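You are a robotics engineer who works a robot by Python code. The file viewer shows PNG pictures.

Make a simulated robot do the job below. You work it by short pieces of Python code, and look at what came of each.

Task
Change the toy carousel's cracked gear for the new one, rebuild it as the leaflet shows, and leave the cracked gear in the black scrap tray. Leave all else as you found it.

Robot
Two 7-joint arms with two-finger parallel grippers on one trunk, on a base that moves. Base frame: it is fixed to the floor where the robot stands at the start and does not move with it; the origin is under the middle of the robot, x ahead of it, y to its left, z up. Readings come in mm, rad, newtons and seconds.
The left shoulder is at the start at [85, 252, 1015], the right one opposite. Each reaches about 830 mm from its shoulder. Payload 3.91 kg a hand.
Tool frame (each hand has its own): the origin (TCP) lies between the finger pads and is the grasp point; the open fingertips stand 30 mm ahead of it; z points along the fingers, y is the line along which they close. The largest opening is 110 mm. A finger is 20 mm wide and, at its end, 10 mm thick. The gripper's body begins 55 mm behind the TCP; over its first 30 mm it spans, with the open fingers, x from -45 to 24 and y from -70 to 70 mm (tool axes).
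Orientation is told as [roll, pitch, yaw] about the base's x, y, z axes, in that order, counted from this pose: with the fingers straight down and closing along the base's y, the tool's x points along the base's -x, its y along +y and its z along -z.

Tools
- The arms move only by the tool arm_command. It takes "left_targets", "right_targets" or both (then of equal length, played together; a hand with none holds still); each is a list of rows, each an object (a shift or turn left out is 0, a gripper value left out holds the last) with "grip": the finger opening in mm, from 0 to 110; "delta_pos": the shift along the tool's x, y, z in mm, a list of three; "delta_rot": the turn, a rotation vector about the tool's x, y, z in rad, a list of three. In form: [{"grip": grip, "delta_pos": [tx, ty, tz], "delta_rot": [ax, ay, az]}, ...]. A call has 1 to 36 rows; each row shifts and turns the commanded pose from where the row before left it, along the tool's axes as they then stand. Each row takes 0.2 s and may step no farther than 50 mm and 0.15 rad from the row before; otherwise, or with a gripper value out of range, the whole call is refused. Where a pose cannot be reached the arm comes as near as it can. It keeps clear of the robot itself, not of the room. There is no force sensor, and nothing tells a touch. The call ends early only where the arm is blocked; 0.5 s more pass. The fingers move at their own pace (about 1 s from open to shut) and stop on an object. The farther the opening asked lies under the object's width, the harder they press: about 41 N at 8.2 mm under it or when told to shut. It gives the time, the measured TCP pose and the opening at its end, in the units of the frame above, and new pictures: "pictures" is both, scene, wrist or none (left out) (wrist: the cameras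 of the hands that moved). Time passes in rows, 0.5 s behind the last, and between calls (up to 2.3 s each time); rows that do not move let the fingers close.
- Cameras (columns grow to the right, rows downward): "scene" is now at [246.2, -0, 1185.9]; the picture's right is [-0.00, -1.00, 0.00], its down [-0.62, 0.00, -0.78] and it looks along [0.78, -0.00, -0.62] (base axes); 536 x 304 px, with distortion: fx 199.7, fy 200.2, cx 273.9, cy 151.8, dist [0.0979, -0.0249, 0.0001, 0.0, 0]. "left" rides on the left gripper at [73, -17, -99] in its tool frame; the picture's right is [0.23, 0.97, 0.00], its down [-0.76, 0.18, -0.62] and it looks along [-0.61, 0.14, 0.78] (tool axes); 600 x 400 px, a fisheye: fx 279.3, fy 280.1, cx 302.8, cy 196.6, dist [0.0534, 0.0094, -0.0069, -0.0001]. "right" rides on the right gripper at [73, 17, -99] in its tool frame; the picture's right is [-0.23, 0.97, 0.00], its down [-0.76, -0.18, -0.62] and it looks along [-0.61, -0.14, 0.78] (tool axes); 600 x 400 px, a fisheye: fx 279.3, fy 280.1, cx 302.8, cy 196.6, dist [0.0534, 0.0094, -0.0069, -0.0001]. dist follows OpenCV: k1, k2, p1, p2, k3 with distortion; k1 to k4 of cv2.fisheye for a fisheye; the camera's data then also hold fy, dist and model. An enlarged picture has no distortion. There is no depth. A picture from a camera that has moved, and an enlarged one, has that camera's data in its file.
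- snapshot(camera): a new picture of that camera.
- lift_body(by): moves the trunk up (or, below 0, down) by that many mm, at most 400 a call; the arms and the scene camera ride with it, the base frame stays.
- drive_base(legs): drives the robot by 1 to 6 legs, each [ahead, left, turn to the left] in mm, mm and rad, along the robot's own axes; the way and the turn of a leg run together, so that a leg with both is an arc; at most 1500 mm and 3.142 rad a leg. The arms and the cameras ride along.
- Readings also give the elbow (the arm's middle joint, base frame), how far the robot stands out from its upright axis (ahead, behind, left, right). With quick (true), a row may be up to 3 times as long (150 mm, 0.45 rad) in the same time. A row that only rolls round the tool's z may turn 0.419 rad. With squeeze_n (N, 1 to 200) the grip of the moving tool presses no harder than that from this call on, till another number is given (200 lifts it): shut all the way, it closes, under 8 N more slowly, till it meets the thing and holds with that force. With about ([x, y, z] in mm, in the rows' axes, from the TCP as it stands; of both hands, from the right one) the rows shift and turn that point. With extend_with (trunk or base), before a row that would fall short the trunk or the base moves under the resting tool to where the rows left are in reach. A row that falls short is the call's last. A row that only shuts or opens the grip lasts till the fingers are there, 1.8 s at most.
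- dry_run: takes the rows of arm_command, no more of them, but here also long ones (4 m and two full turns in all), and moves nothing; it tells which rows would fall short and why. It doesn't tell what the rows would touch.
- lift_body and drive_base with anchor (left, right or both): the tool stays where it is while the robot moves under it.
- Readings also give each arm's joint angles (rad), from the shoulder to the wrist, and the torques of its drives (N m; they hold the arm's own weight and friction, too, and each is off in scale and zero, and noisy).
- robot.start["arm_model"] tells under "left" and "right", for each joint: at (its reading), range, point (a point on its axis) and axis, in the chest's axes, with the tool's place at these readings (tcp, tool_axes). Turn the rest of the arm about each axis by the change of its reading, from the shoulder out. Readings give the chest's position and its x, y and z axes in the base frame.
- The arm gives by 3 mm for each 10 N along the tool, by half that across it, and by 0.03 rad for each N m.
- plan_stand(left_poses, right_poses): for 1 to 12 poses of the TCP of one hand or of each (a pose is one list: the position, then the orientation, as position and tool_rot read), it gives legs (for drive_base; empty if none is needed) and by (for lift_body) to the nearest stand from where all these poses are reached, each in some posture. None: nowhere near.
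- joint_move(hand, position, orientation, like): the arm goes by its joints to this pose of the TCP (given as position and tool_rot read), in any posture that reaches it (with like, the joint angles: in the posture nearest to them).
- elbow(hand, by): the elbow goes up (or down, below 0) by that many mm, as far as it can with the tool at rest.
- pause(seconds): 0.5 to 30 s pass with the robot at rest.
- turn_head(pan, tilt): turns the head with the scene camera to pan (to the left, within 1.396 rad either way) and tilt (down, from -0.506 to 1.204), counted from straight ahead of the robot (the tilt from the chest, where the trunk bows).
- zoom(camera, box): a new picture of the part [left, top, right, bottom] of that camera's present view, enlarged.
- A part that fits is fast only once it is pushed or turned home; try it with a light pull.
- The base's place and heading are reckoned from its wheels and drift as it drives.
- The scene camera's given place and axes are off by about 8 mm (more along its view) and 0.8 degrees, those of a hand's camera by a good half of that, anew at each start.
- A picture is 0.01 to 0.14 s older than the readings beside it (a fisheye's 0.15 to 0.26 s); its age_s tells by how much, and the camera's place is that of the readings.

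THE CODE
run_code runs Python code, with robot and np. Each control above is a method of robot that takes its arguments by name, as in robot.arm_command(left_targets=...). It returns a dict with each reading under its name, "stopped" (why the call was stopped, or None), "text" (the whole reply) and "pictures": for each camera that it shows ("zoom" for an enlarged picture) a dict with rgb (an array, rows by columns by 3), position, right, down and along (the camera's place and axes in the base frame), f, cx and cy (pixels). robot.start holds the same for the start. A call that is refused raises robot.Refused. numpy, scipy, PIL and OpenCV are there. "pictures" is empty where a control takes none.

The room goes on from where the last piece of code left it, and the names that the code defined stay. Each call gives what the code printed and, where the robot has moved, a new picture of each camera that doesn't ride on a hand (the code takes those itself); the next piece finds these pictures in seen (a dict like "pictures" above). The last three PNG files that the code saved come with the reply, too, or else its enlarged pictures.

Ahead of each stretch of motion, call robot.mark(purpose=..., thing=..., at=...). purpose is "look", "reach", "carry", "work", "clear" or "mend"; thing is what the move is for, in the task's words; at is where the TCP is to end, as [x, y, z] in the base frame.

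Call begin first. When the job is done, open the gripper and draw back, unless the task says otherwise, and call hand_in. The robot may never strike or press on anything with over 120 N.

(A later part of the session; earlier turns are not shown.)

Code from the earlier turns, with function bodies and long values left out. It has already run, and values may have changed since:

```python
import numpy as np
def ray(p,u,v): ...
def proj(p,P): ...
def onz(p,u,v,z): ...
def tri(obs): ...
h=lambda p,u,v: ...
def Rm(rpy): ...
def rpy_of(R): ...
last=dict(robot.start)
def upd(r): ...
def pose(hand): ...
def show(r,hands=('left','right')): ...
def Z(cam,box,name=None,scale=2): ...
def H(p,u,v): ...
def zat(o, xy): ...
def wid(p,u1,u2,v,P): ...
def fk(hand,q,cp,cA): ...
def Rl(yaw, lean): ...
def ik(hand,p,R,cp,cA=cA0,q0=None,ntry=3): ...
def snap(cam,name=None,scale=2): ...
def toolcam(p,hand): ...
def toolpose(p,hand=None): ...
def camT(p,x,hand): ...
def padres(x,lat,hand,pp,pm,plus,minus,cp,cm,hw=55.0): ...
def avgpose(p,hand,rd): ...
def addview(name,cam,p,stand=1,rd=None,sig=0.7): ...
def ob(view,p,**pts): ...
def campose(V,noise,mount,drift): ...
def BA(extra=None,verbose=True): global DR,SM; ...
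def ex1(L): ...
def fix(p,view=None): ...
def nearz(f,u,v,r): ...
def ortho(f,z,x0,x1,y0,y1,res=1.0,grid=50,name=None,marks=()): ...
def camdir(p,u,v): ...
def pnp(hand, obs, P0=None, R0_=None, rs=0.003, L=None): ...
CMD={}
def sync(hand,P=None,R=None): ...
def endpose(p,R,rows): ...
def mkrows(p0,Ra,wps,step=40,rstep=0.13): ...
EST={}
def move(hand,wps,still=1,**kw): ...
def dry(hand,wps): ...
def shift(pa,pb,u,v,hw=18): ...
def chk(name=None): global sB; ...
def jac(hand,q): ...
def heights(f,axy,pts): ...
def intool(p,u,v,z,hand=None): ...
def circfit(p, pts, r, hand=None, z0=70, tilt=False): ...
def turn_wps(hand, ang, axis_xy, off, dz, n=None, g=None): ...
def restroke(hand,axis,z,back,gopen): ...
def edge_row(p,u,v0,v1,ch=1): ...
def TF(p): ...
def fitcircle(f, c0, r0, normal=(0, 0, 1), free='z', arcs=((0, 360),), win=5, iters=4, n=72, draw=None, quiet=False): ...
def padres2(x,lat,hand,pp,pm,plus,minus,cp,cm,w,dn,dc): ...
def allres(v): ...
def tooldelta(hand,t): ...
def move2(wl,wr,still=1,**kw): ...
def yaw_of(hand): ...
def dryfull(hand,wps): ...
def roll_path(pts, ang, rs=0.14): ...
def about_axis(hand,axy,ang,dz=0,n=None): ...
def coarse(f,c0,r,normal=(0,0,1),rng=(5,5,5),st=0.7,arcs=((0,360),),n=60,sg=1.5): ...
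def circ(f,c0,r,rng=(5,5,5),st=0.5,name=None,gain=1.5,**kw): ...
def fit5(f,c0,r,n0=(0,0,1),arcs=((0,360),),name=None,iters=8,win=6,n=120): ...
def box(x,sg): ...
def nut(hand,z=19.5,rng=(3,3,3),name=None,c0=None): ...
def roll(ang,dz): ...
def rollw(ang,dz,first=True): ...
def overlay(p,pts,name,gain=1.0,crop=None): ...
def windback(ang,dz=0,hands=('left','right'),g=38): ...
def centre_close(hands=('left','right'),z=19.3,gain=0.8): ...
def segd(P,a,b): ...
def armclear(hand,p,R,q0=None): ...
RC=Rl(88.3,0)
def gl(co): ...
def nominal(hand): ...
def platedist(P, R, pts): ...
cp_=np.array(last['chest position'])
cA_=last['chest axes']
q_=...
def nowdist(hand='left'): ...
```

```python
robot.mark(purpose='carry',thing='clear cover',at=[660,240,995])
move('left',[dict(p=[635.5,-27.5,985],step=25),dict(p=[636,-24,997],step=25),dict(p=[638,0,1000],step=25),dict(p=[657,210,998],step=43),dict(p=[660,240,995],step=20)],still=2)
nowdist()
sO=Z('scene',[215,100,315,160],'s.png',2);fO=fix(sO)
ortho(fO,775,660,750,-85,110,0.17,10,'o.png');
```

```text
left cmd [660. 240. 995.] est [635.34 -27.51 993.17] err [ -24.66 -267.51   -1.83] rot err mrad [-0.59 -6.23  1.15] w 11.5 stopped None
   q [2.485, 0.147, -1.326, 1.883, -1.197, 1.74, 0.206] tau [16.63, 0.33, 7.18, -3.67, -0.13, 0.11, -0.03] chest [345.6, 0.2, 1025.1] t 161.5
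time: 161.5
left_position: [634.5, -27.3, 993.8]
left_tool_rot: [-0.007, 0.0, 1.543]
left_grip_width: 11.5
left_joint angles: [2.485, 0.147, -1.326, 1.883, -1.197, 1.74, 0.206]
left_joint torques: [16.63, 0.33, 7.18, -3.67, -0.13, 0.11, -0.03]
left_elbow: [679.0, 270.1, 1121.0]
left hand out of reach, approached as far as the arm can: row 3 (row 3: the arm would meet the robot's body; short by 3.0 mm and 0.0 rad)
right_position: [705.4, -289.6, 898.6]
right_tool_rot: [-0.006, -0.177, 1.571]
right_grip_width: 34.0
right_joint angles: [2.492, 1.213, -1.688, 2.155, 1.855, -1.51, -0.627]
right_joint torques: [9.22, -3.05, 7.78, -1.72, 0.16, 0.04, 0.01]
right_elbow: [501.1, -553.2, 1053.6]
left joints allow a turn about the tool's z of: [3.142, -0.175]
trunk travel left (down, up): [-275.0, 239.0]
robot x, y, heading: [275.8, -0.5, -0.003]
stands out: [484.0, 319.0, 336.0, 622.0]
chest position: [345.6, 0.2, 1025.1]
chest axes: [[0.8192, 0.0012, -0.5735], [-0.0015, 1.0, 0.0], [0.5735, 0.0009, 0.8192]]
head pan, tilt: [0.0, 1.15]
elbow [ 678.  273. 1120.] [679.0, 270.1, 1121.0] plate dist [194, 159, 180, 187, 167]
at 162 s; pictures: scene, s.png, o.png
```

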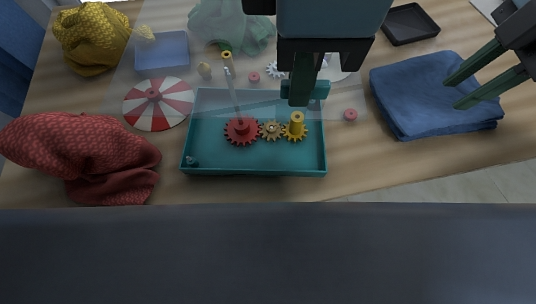

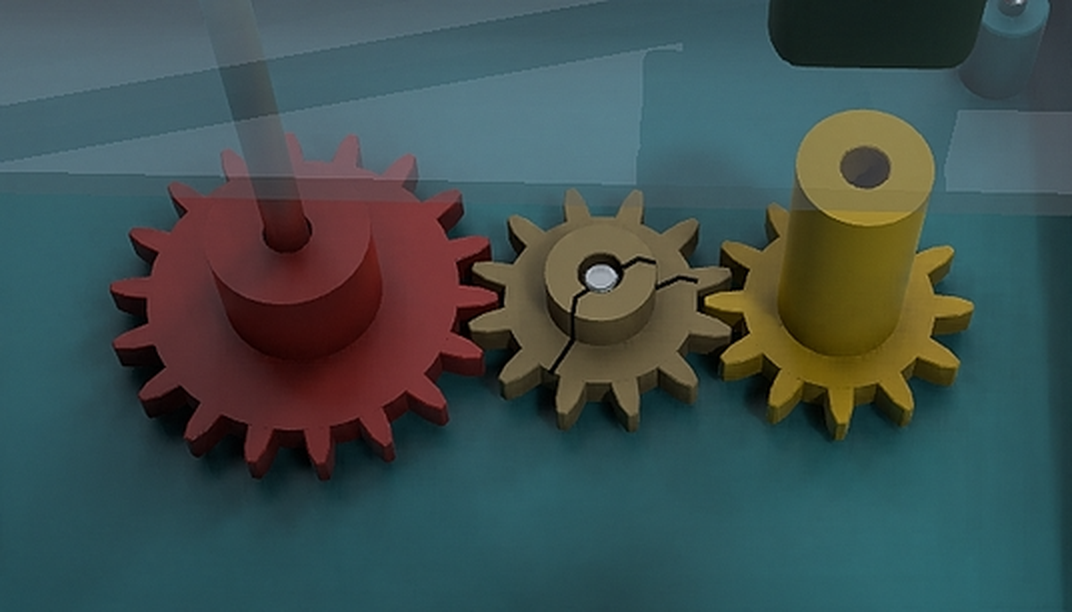

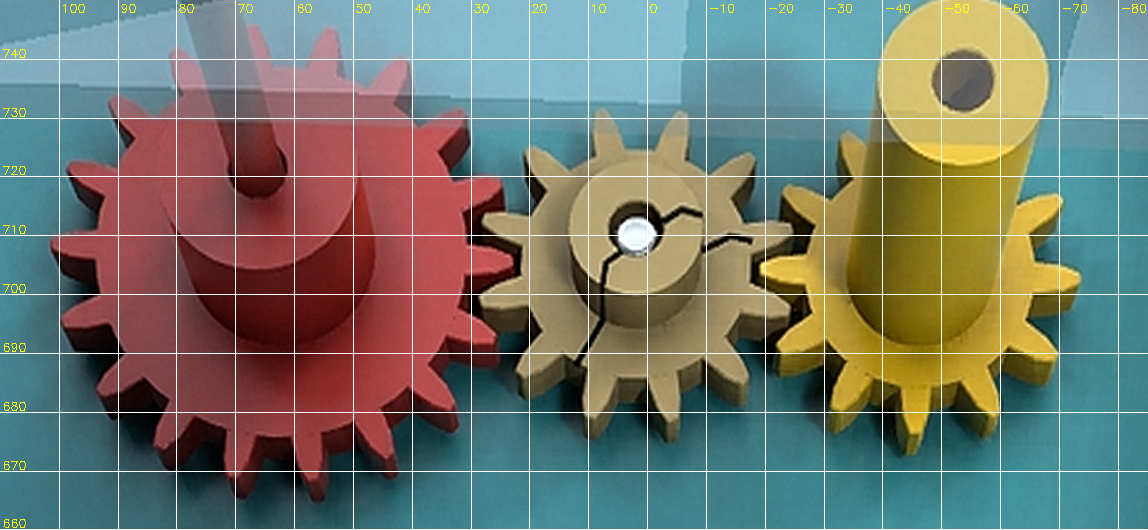

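```python
sync('left',EST['left'][0]+np.array([0,0,0.]),RC)
wA=[dict(p=[650,-10,992],step=25),dict(p=[680,210,990],step=45),dict(p=[683,240,990],step=20)]
dryfull('left',wA)
ax_=Z('scene',[200,50,260,100],'s.png',2)
```

```text
8 every row is in reach
at 162 s; pictures: scene, s.png
```

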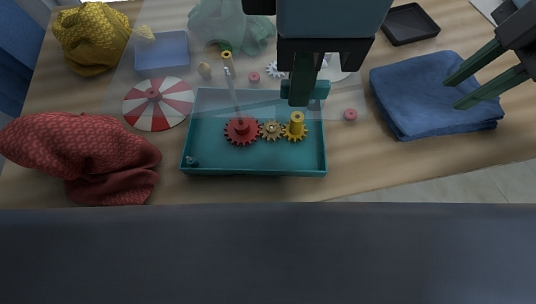

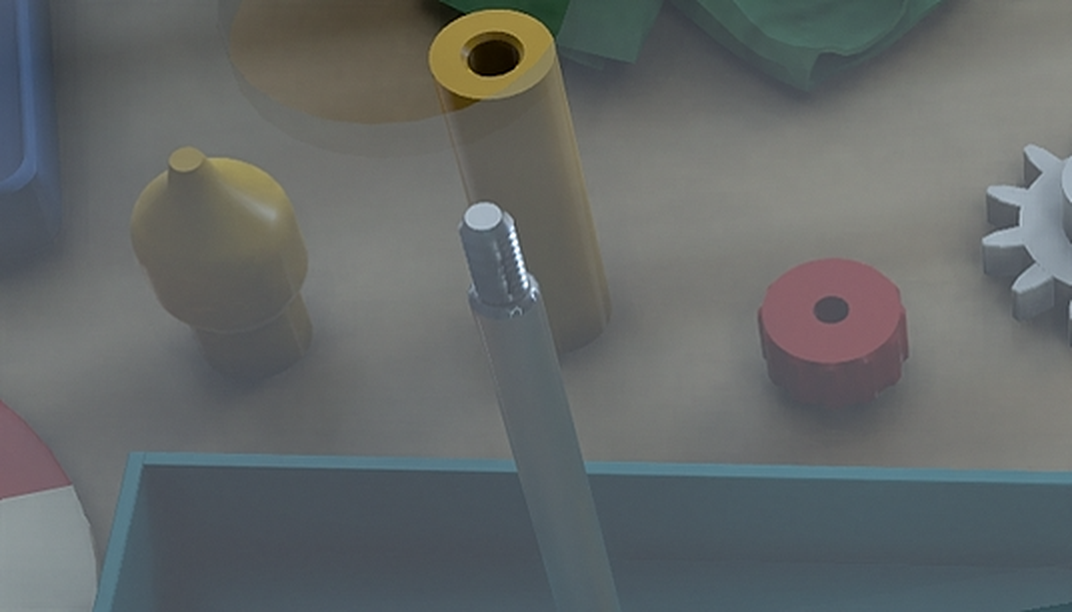

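```python
robot.mark(purpose='carry',thing='clear cover',at=[683,240,990])
move('left',wA,still=0)
nowdist()
RG10=Rl(90,10);print(RG10[:,2])
sync('right')
wB=[dict(p=[705,-100,893],R=RG10,step=48),dict(p=[704.5,-25,880],step=38),dict(p=[704.3,-5,858],step=30),dict(p=[704.3,-3,840],step=20)]
dryfull('right',wB)
sO2=Z('scene',[215,100,315,160],'s.png',2);fO2=fix(sO2)
```

```text
left cmd [683. 240. 990.] est [681.38 240.26 988.84] err [-1.62  0.26 -1.16] rot err mrad [-0.36 -6.14  1.17] w 11.5 stopped None
   q [2.498, 0.97, -1.389, 2.145, -1.173, 1.833, -0.356] tau [14.88, -3.34, 7.04, -3.68, -0.12, 0.08, 0.0] chest [344.8, 0.1, 1027.7] t 163.7
elbow [ 561.  510. 1088.] [558.5, 510.5, 1089.0] plate dist [248, 171, 165, 172, 168]
[ 0.    0.17 -0.98]
9 every row is in reach
at 164 s; pictures: scene, s.png
```

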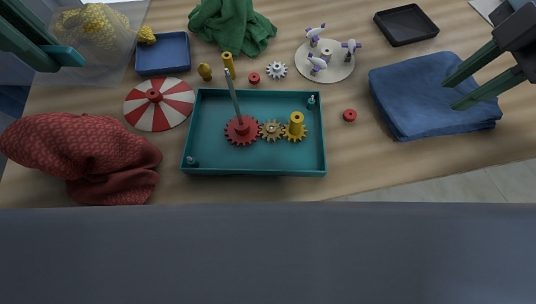

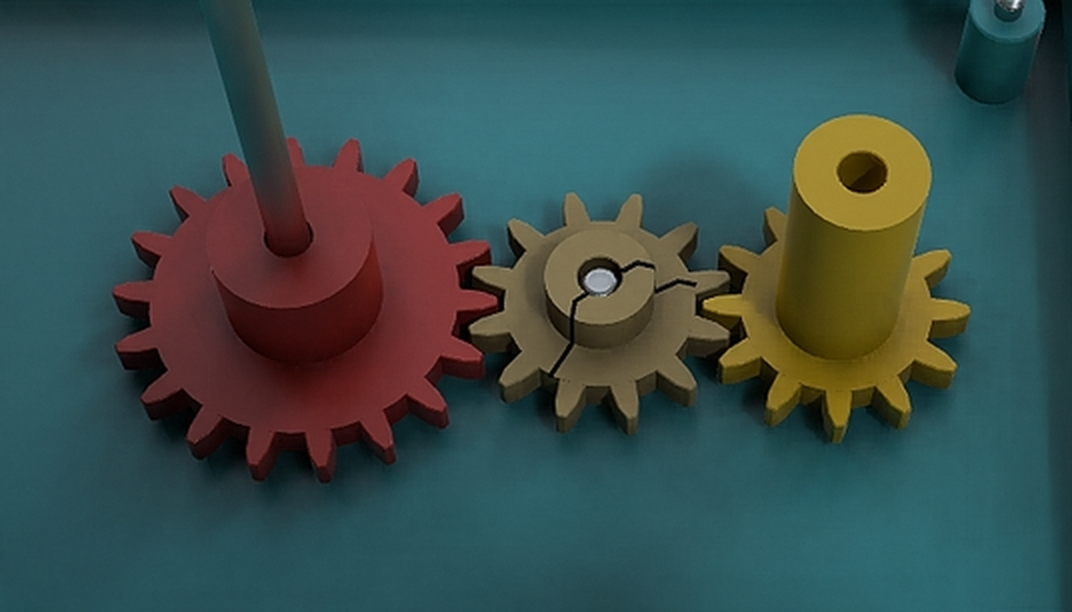

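```python
sBase=Z('scene',[170,70,340,185],None);fBase=fix(sBase)
sNG=Z('scene',[255,52,299,86],'s.png',2);fNG=fix(sNG)
robot.mark(purpose='reach',thing='cracked gear',at=[704.3,-1.8,806.6])
move('right',wB,still=3)
ro=Z('right',[215,40,385,210],'r.png',2);fro=fix(ro)
c_old=circ(fro,np.array([704.3,2.1,784.6]),11,rng=(4,4,4),name='r.png')
```

```text
right cmd [704.3  -3.  840. ] est [703.86  -3.37 840.64] err [-0.44 -0.37  0.64] rot err mrad [0.58 2.58 0.95] w 34.0 stopped None
   q [2.367, 0.361, -1.73, 1.969, 1.698, -1.244, 0.014] tau [13.72, 0.92, 8.31, -2.07, 0.06, 0.12, 0.02] chest [344.2, -0.3, 1026.9] t 166.2
circle [703.36   2.04 787.77] r 11 median res px 0.07
at 166 s; pictures: scene, s.png, r.png
```

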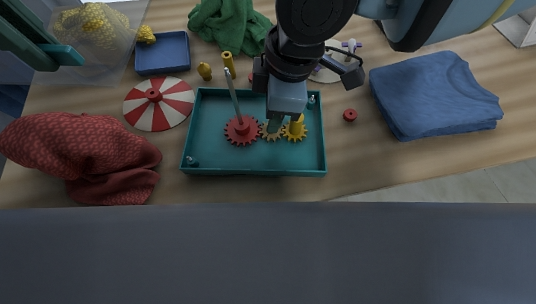

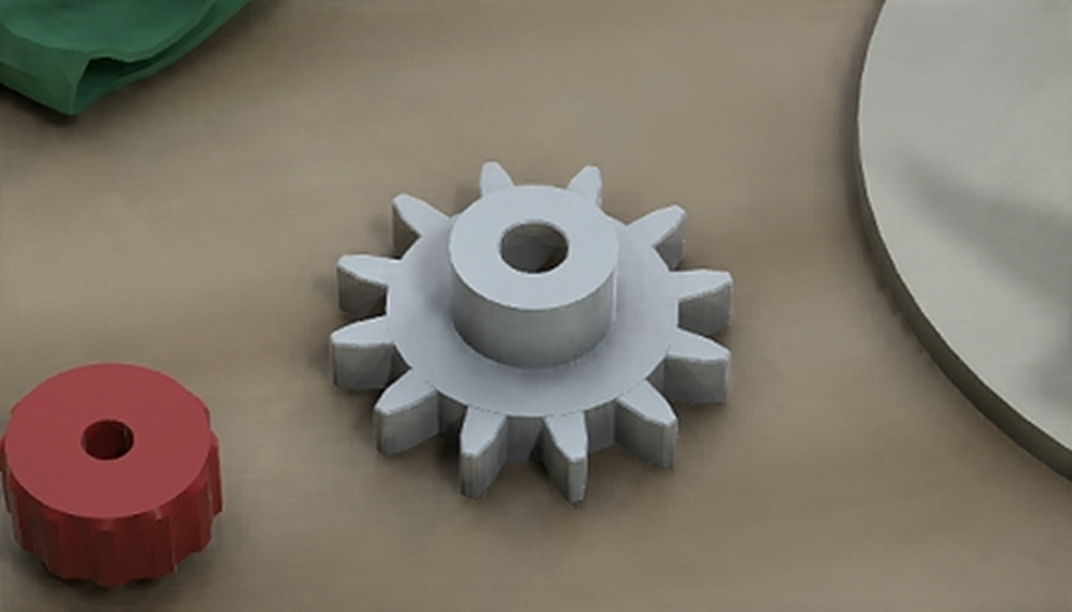

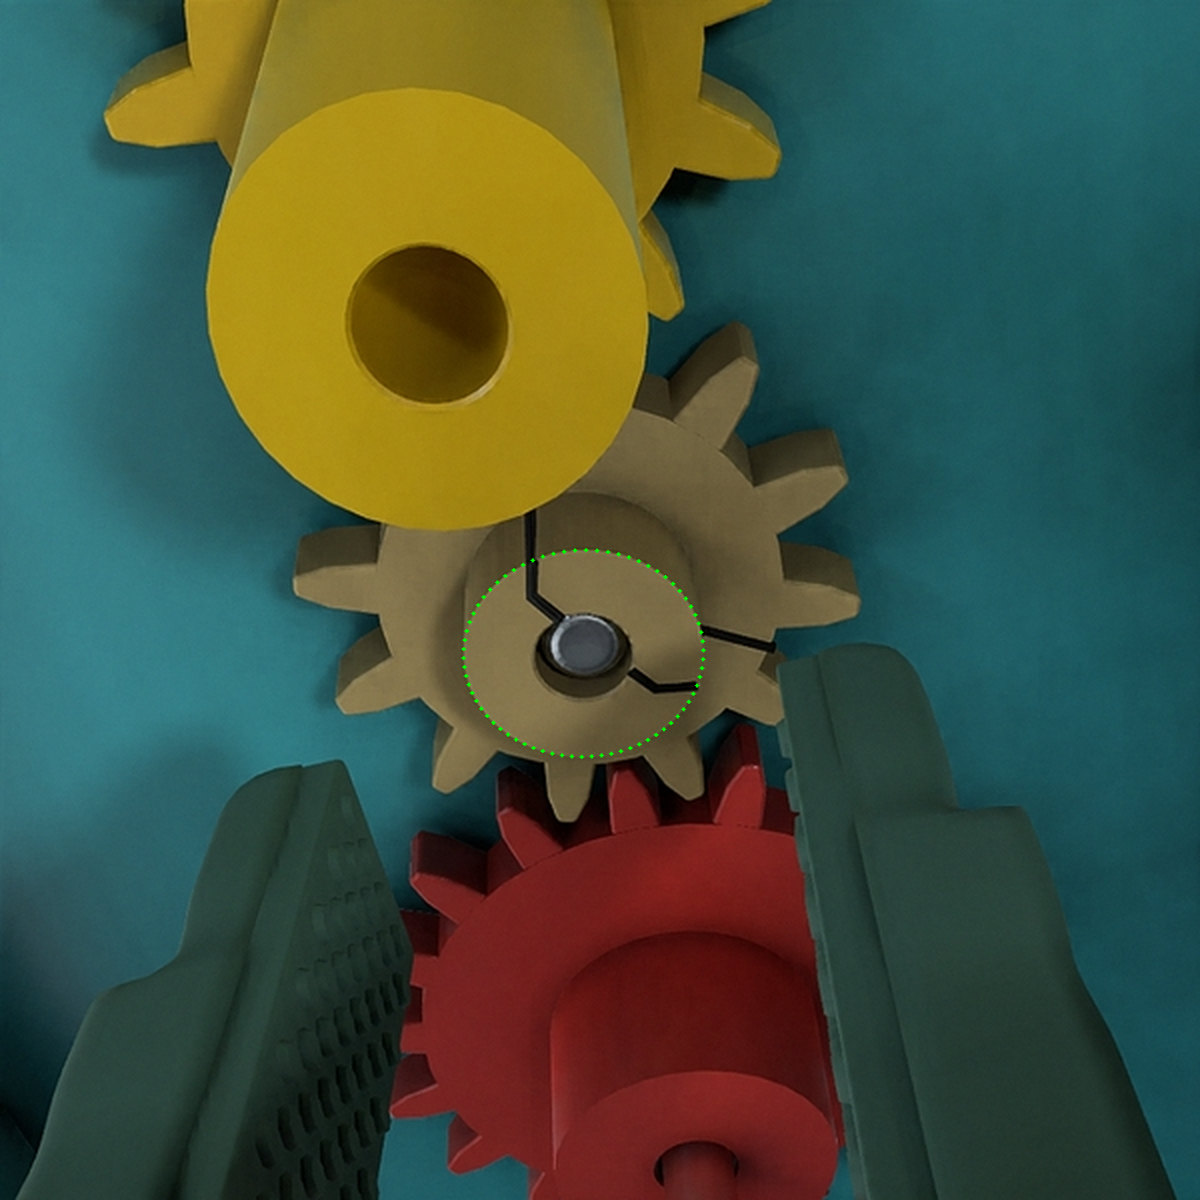

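```python
move('right',[dict(p=[703.8,-1.5,822]),dict(p=[703.8,-1.5,809.6])],still=3)
def hub(hand,Rw,c0=(0,0,22.3),name=None,box=None,arcs=((-50,50),(130,230)),rng=(3,3,3),r=11):
    box=box or ([215,90,365,240] if hand=='right' else [240,80,390,230])
    p=Z(hand,box,None,2);nrm=Rw.T@np.array([0,0,-1.])
    c=circ(TF(p),np.array(c0,float),r,rng=rng,name=name,normal=nrm,arcs=arcs)
    print('world',EST[hand][0]+EST[hand][1]@c)
    return c,p
c_,ro2=hub('right',RG10,name='r.png',arcs=((0,360),))
```

```text
right cmd [703.8  -1.5 809.6] est [702.27  -2.81 809.86] err [-1.53 -1.31  0.26] rot err mrad [0.76 2.47 0.43] w 34.0 stopped None
   q [2.313, 0.353, -1.768, 1.969, 1.627, -1.21, 0.03] tau [14.68, 0.54, 8.58, -1.21, 0.08, 0.09, -0.01] chest [344.2, -0.3, 1026.9] t 167.3
circle [-0.59 -0.65 22.31] r 11 median res px 0.09
world [702.86   1.66 787.99]
at 167 s; pictures: scene, r.png
```

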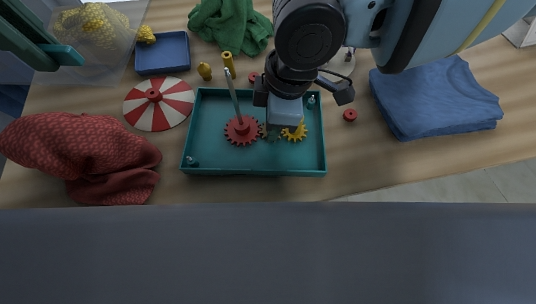

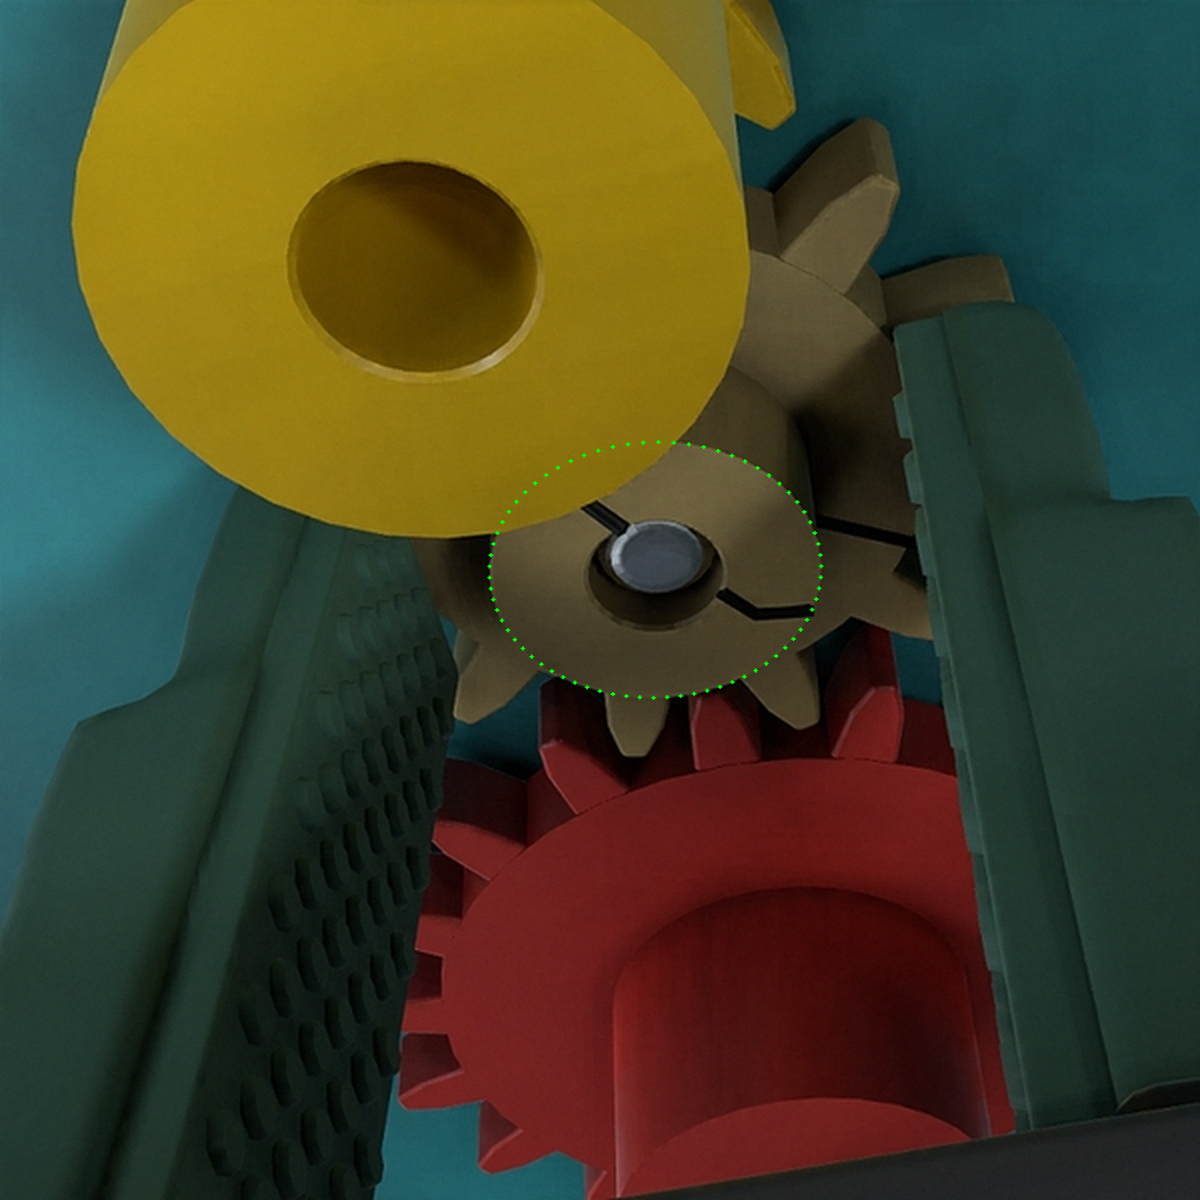

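```python
move('right',[dict(d=[0.7,0.4,0],g=27),dict(g=0)],still=2,squeeze_n=200)
OLD_G=(EST['right'][0].copy(),EST['right'][1].copy(),CMD['right'][0].copy())
OLD_T,ro3=hub('right',RG10,name=None,arcs=((130,230),(0,50)))
robot.mark(purpose='carry',thing='cracked gear',at=[1010,-355,803])
move('right',[dict(d=[0,0,4]),dict(d=[0,0,10]),dict(d=[0,0,16])],still=2)
c_,ro4=hub('right',RG10,name='r.png',arcs=((130,230),(0,50)))
sT=Z('scene',[360,0,450,56],'s.png',2);fT=fix(sT)
ortho(fT,775,930,1130,-470,-260,0.25,20,'o.png');
```

```text
right cmd [704.5  -1.1 809.6] est [703.67  -1.6  809.85] err [-0.83 -0.5   0.25] rot err mrad [1.36 4.68 0.47] w 20.2 stopped None
   q [2.311, 0.351, -1.766, 1.962, 1.63, -1.21, 0.023] tau [14.57, 1.32, 8.02, -2.39, -0.41, -0.19, -0.01] chest [344.0, -0.1, 1026.9] t 168.7
circle [ 1.12 -0.04 21.8 ] r 11 median res px 0.16
world [703.61   1.12 788.19]
right cmd [704.5  -1.1 839.6] est [704.02  -1.29 840.42] err [-0.48 -0.19  0.82] rot err mrad [-0.21  2.33  0.49] w 20.2 stopped None
   q [2.361, 0.354, -1.735, 1.962, 1.695, -1.239, 0.014] tau [13.36, 1.06, 8.1, -2.27, 0.11, 0.13, -0.03] chest [346.0, 0.3, 1030.0] t 169.9
circle [ 0.93 -0.05 22.12] r 11 median res px 0.22
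world [704.02   1.63 818.48]
at 170 s; pictures: scene, r.png, s.png, o.png
```

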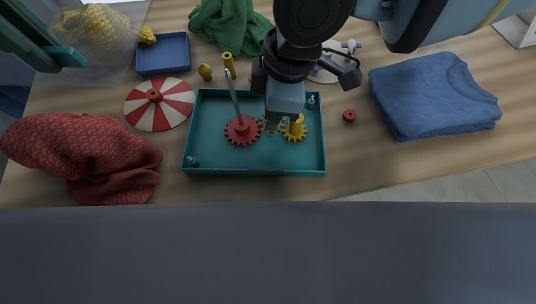

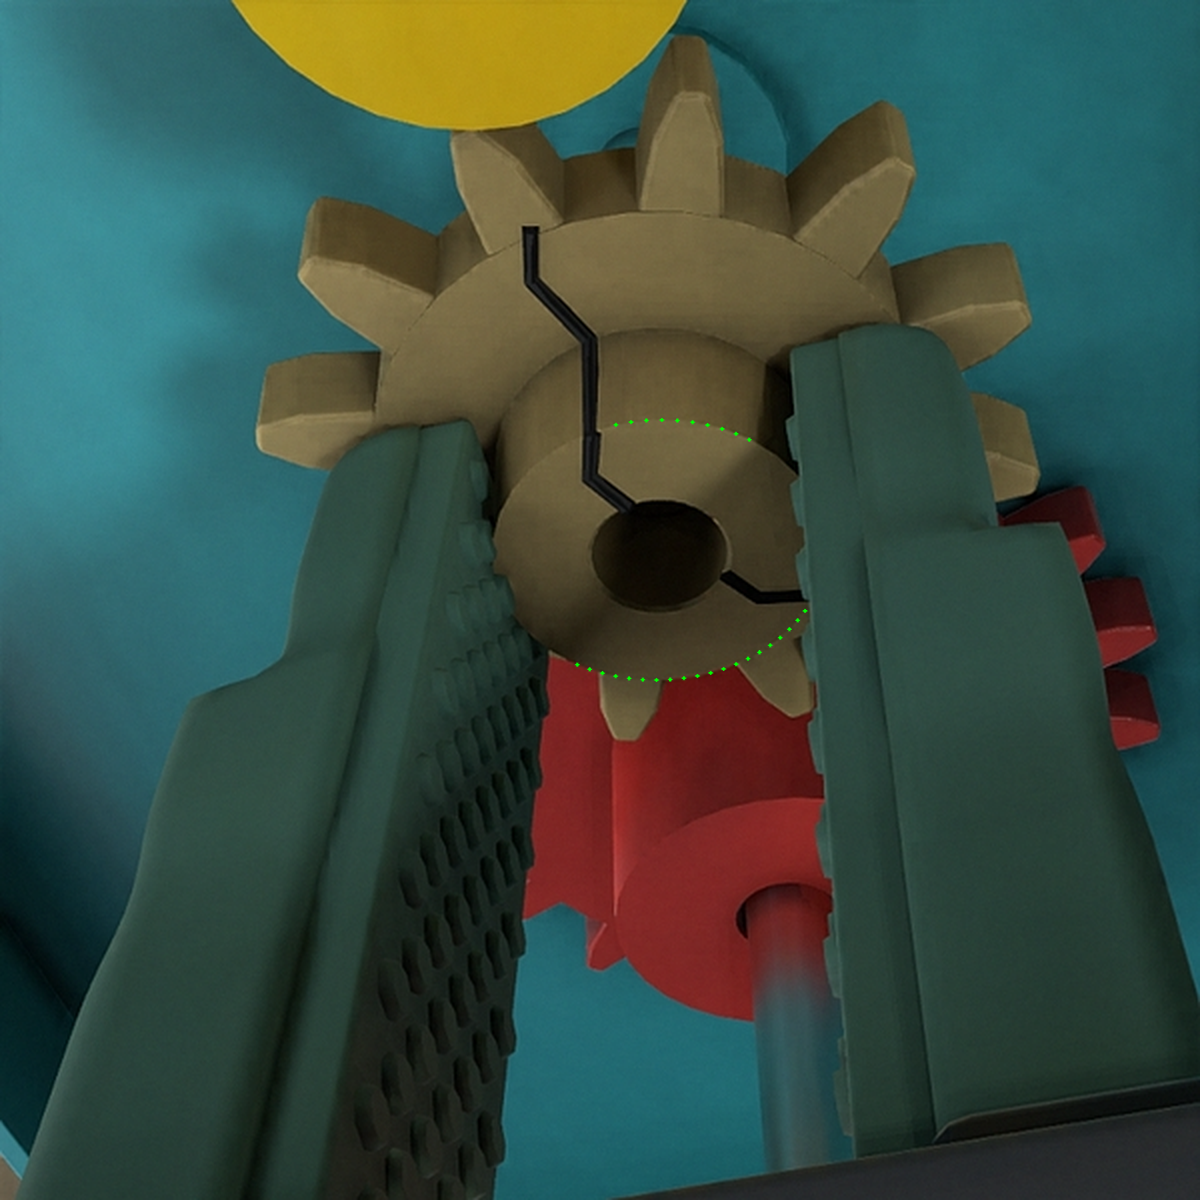

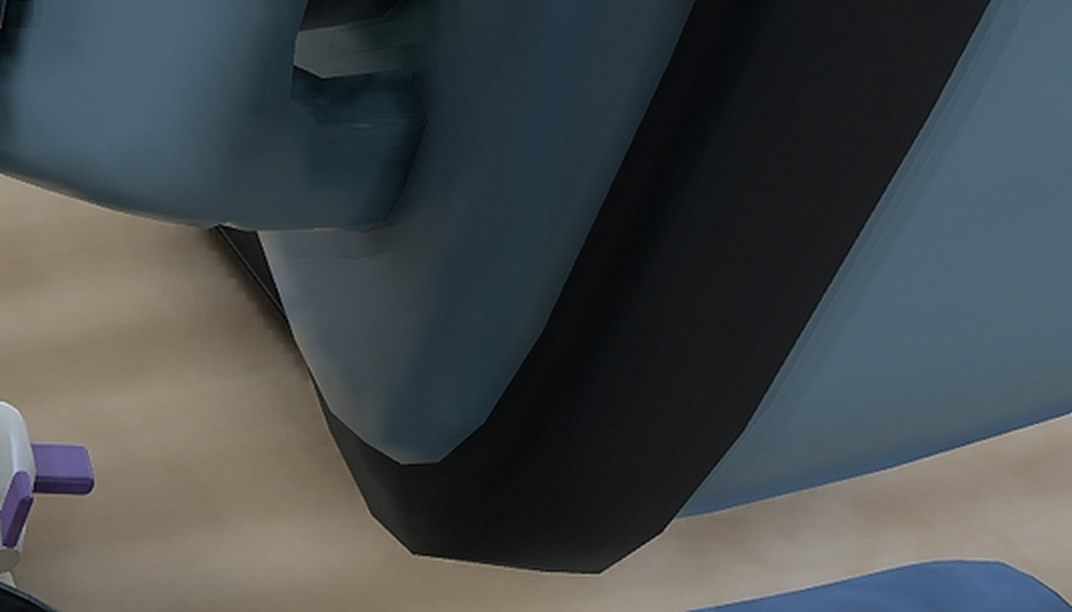

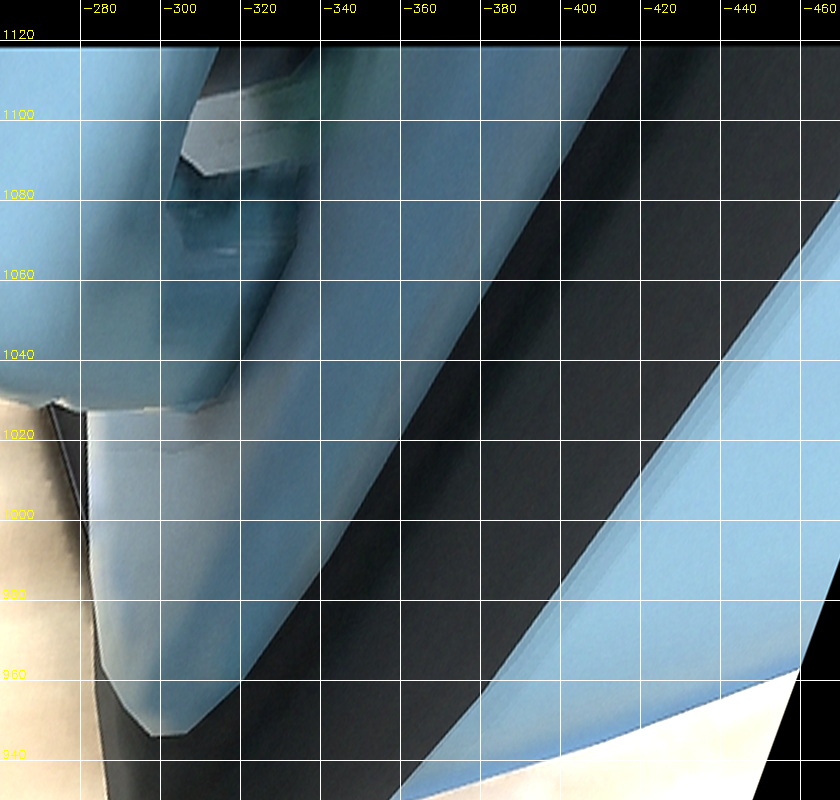

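```python
for tgt in ([1012,-352,803],[1004,-345,803]):
  for yw_,ln_ in ((0,10),(20,10),(-10,10),(0,15),(0,20),(45,10)):
    Rt=Rl(yw_,ln_);tg=np.array(tgt,float)
    wC=[dict(d=[0,-2,35],step=35),dict(p=[730,-60,890],R=Rl(90-(90-yw_)*.15,10),step=45),dict(p=tg+[-25,15,70],R=Rt,step=45,rstep=.14),dict(p=tg+[0,0,30]),dict(p=tg)]
    print(tgt,yw_,ln_,end=' ');dryfull('right',wC)
```

```text
[1012, -352, 803] 0 10 17 every row is in reach
[1012, -352, 803] 20 10 16 every row is in reach
[1012, -352, 803] -10 10 19 every row is in reach
[1012, -352, 803] 0 15 17 every row is in reach
[1012, -352, 803] 0 20 17 every row is in reach
[1012, -352, 803] 45 10 16 every row is in reach
[1004, -345, 803] 0 10 17 every row is in reach
[1004, -345, 803] 20 10 16 every row is in reach
[1004, -345, 803] -10 10 19 every row is in reach
[1004, -345, 803] 0 15 17 every row is in reach
[1004, -345, 803] 0 20 17 every row is in reach
[1004, -345, 803] 45 10 16 every row is in reach
at 170 s; pictures: scene
```

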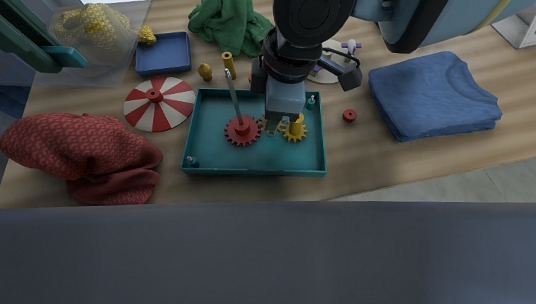

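```python
for tgt in ([1025,-360,803],[1018,-357,803]):
  for yw_,ln_ in ((90,10),(70,10),(55,10),(45,10),(25,10)):
    Rt=Rl(yw_,ln_);tg=np.array(tgt,float)
    wC=[dict(d=[0,-2,35],step=35),dict(p=[730,-60,890],R=Rl(90-(90-yw_)*.15,10),step=45),dict(p=tg+[-25,15,70],R=Rt,step=45,rstep=.14),dict(p=tg+[0,0,30]),dict(p=tg)]
    print(tgt,yw_,ln_,end=' ');dryfull('right',wC)
```

```text
[1025, -360, 803] 90 10 16 right hand would fall short: row 13, 14, 15 (row 13: the arm is stretched; short by 11.0 mm and 0.0 rad; no clear posture reaches the last pose from here; it does with the base 100.0 mm ahead and 0.0 to the left; it does with the tool turned by [0.0, -0.524, -0.087] rad about the base axes; with extend_with the robot looks for a place from which the rows are in reach)
[1025, -360, 803] 70 10 16 right hand would fall short: row 14, 15 (row 14: the arm is stretched; short by 19.0 mm and 0.0 rad; the last pose is in reach with the trunk moved by -150.0 mm; with extend_with the robot looks for a place from which the rows are in reach)
[1025, -360, 803] 55 10 16 right hand would fall short: row 14, 15 (row 14: the arm is stretched; short by 5.0 mm and 0.0 rad; the last pose is in reach with the trunk moved by -100.0 mm; with extend_with the robot looks for a place from which the rows are in reach)
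[1025, -360, 803] 45 10 16 right hand would fall short: row 15 (row 15: the arm is stretched; short by 21.0 mm and 0.0 rad; the last pose is in reach with the trunk moved by -50.0 mm; with extend_with the robot looks for a place from which the rows are in reach)
[1025, -360, 803] 25 10 16 right hand would fall short: row 15 (row 15: the arm is stretched; short by 5.0 mm and 0.0 rad; the last pose is in reach with the trunk moved by -50.0 mm; with extend_with the robot looks for a place from which the rows are in reach)
[1018, -357, 803] 90 10 16 right hand would fall short: row 14, 15 (row 14: the arm is stretched; short by 24.0 mm and 0.0 rad; the last pose is in reach with the trunk moved by -200.0 mm; with extend_with the robot looks for a place from which the rows are in reach)
[1018, -357, 803] 70 10 16 right hand would fall short: row 14, 15 (row 14: the arm is stretched; short by 6.0 mm and 0.0 rad; the last pose is in reach with the trunk moved by -100.0 mm; with extend_with the robot looks for a place from which the rows are in reach)
[1018, -357, 803] 55 10 16 right hand would fall short: row 15 (row 15: the arm is stretched; short by 16.0 mm and 0.0 rad; the last pose is in reach with the trunk moved by -50.0 mm; with extend_with the robot looks for a place from which the rows are in reach)
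[1018, -357, 803] 45 10 16 right hand would fall short: row 15 (row 15: the arm is stretched; short by 7.0 mm and 0.0 rad; the last pose is in reach with the trunk moved by -50.0 mm; with extend_with the robot looks for a place from which the rows are in reach)
[1018, -357, 803] 25 10 16 every row is in reach
at 170 s; pictures: scene
```

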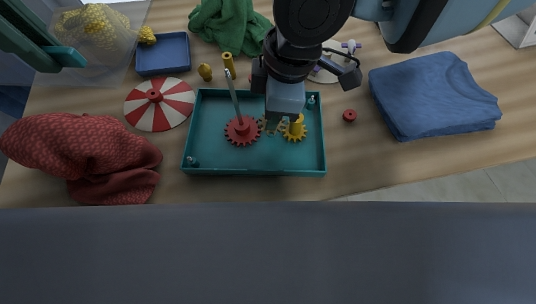

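```python
Rt=Rl(15,11);tg=np.array([1013,-356,803.])
wC=[dict(d=[0,-2,35],step=35),dict(p=[730,-60,890],R=Rl(80,10),step=45),dict(p=tg+[-25,15,70],R=Rt,step=45,rstep=.14),dict(p=tg+[0,0,32])]
dryfull('right',wC+[dict(p=tg-[0,0,3])])
robot.mark(purpose='carry',thing='cracked gear',at=[1013,-356,803])
move('right',wC,still=3)
rt=Z('right',[100,0,500,300],'r.png',2);frt=fix(rt)
sE=Z('scene',[215,100,315,160],'s.png',2);fE=fix(sE)
ortho(frt,775,930,1130,-470,-260,0.25,20,'o.png');
```

```text
16 every row is in reach
right cmd [1013. -356.  835.] est [1013.87 -357.18  834.65] err [ 0.87 -1.18 -0.35] rot err mrad [-5.37  0.34  5.28] w 20.2 stopped None
   q [2.244, 0.48, -1.751, 0.627, 1.747, -1.34, -0.129] tau [19.62, -1.02, 4.97, -2.11, 0.13, 0.09, -0.01] chest [344.0, 0.1, 1026.0] t 173.8
at 174 s; pictures: scene, r.png, s.png, o.png
```

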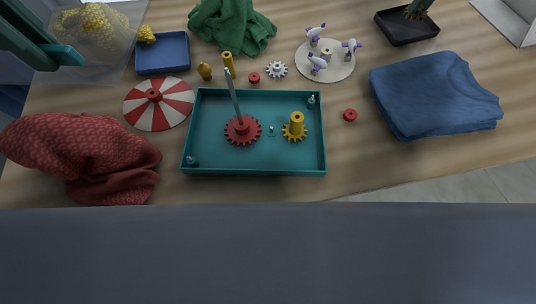

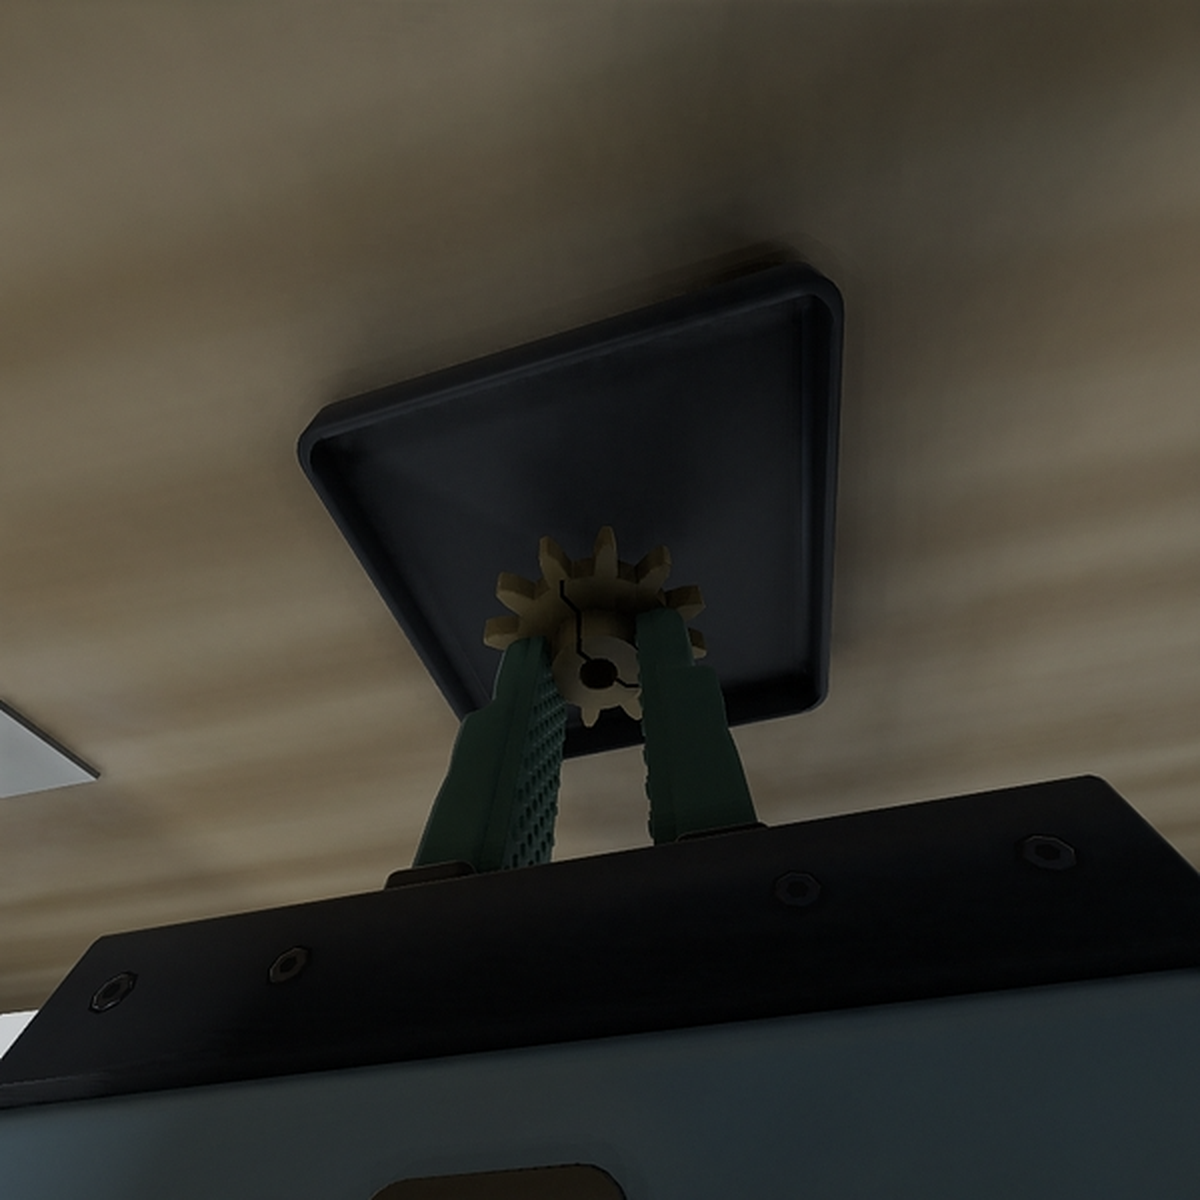

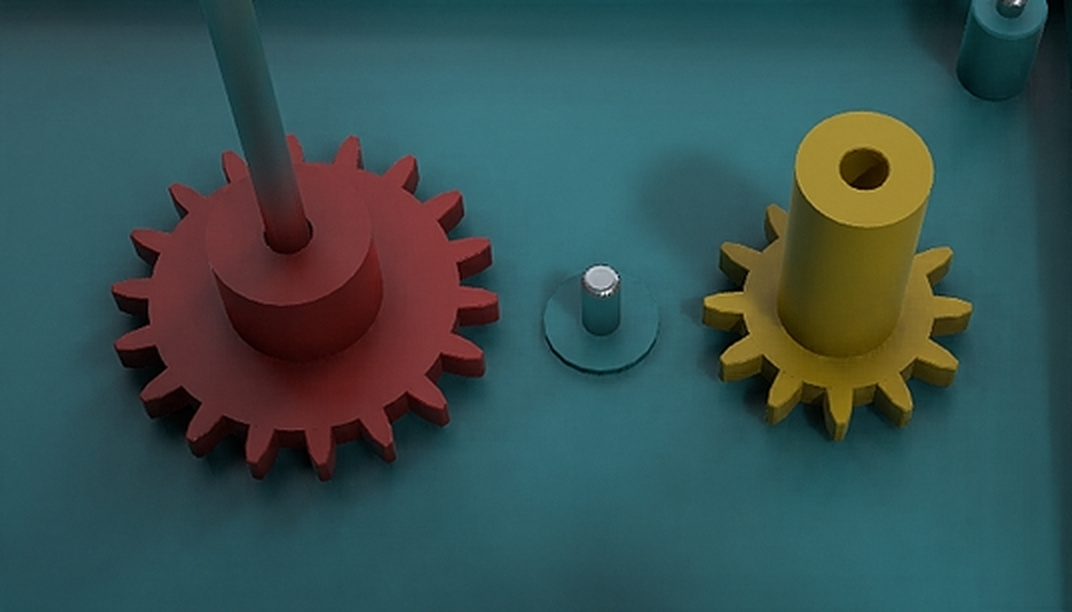

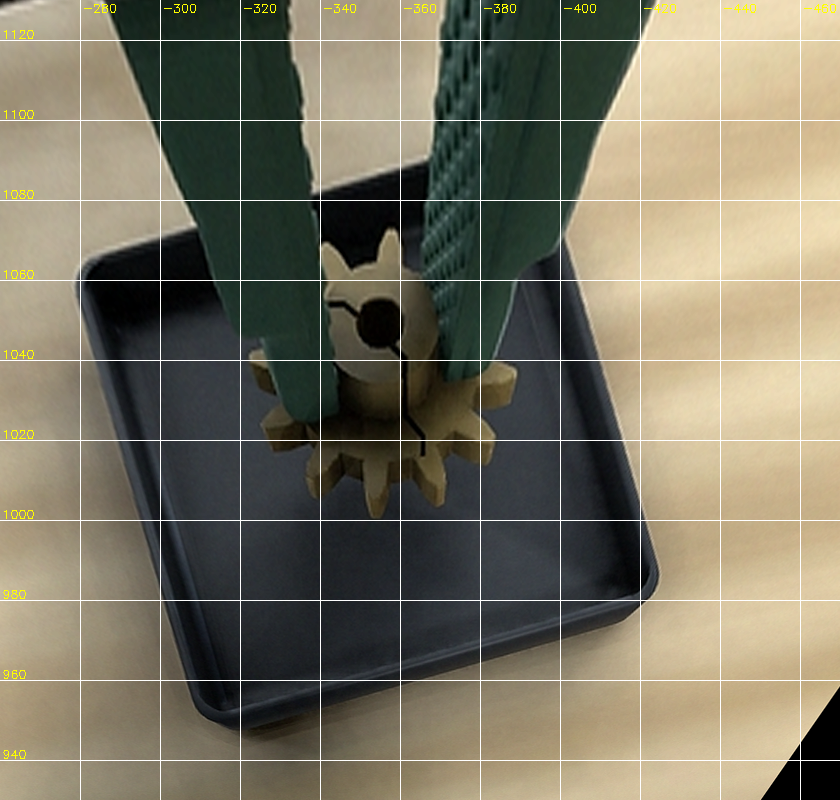

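```python
move('right',[dict(p=[1013,-355,812],step=25),dict(p=[1013,-355,805]),dict(p=[1013,-355,802.8])],still=2)
c_,rt2=hub('right',RG10,name='r.png',arcs=((130,230),(-40,50)))
ortho(fE,778,660,750,-85,110,0.17,10,'o.png');
ortho(fNG,767.5,840,920,-52,28,0.1,10,'o2.png');
```

```text
right cmd [1013.  -355.   802.8] est [1013.15 -356.27  804.07] err [ 0.15 -1.27  1.27] rot err mrad [-4.02  3.11  4.96] w 20.2 stopped None
   q [2.19, 0.476, -1.738, 0.623, 1.73, -1.297, -0.129] tau [18.07, -0.99, 4.56, -1.7, 0.13, 0.09, 0.05] chest [343.8, 0.2, 1026.0] t 174.8
circle [ 0.47 -0.13 22.85] r 11 median res px 0.09
world [1016.87 -355.45  781.54]
at 175 s; pictures: scene, r.png, o.png, o2.png
```

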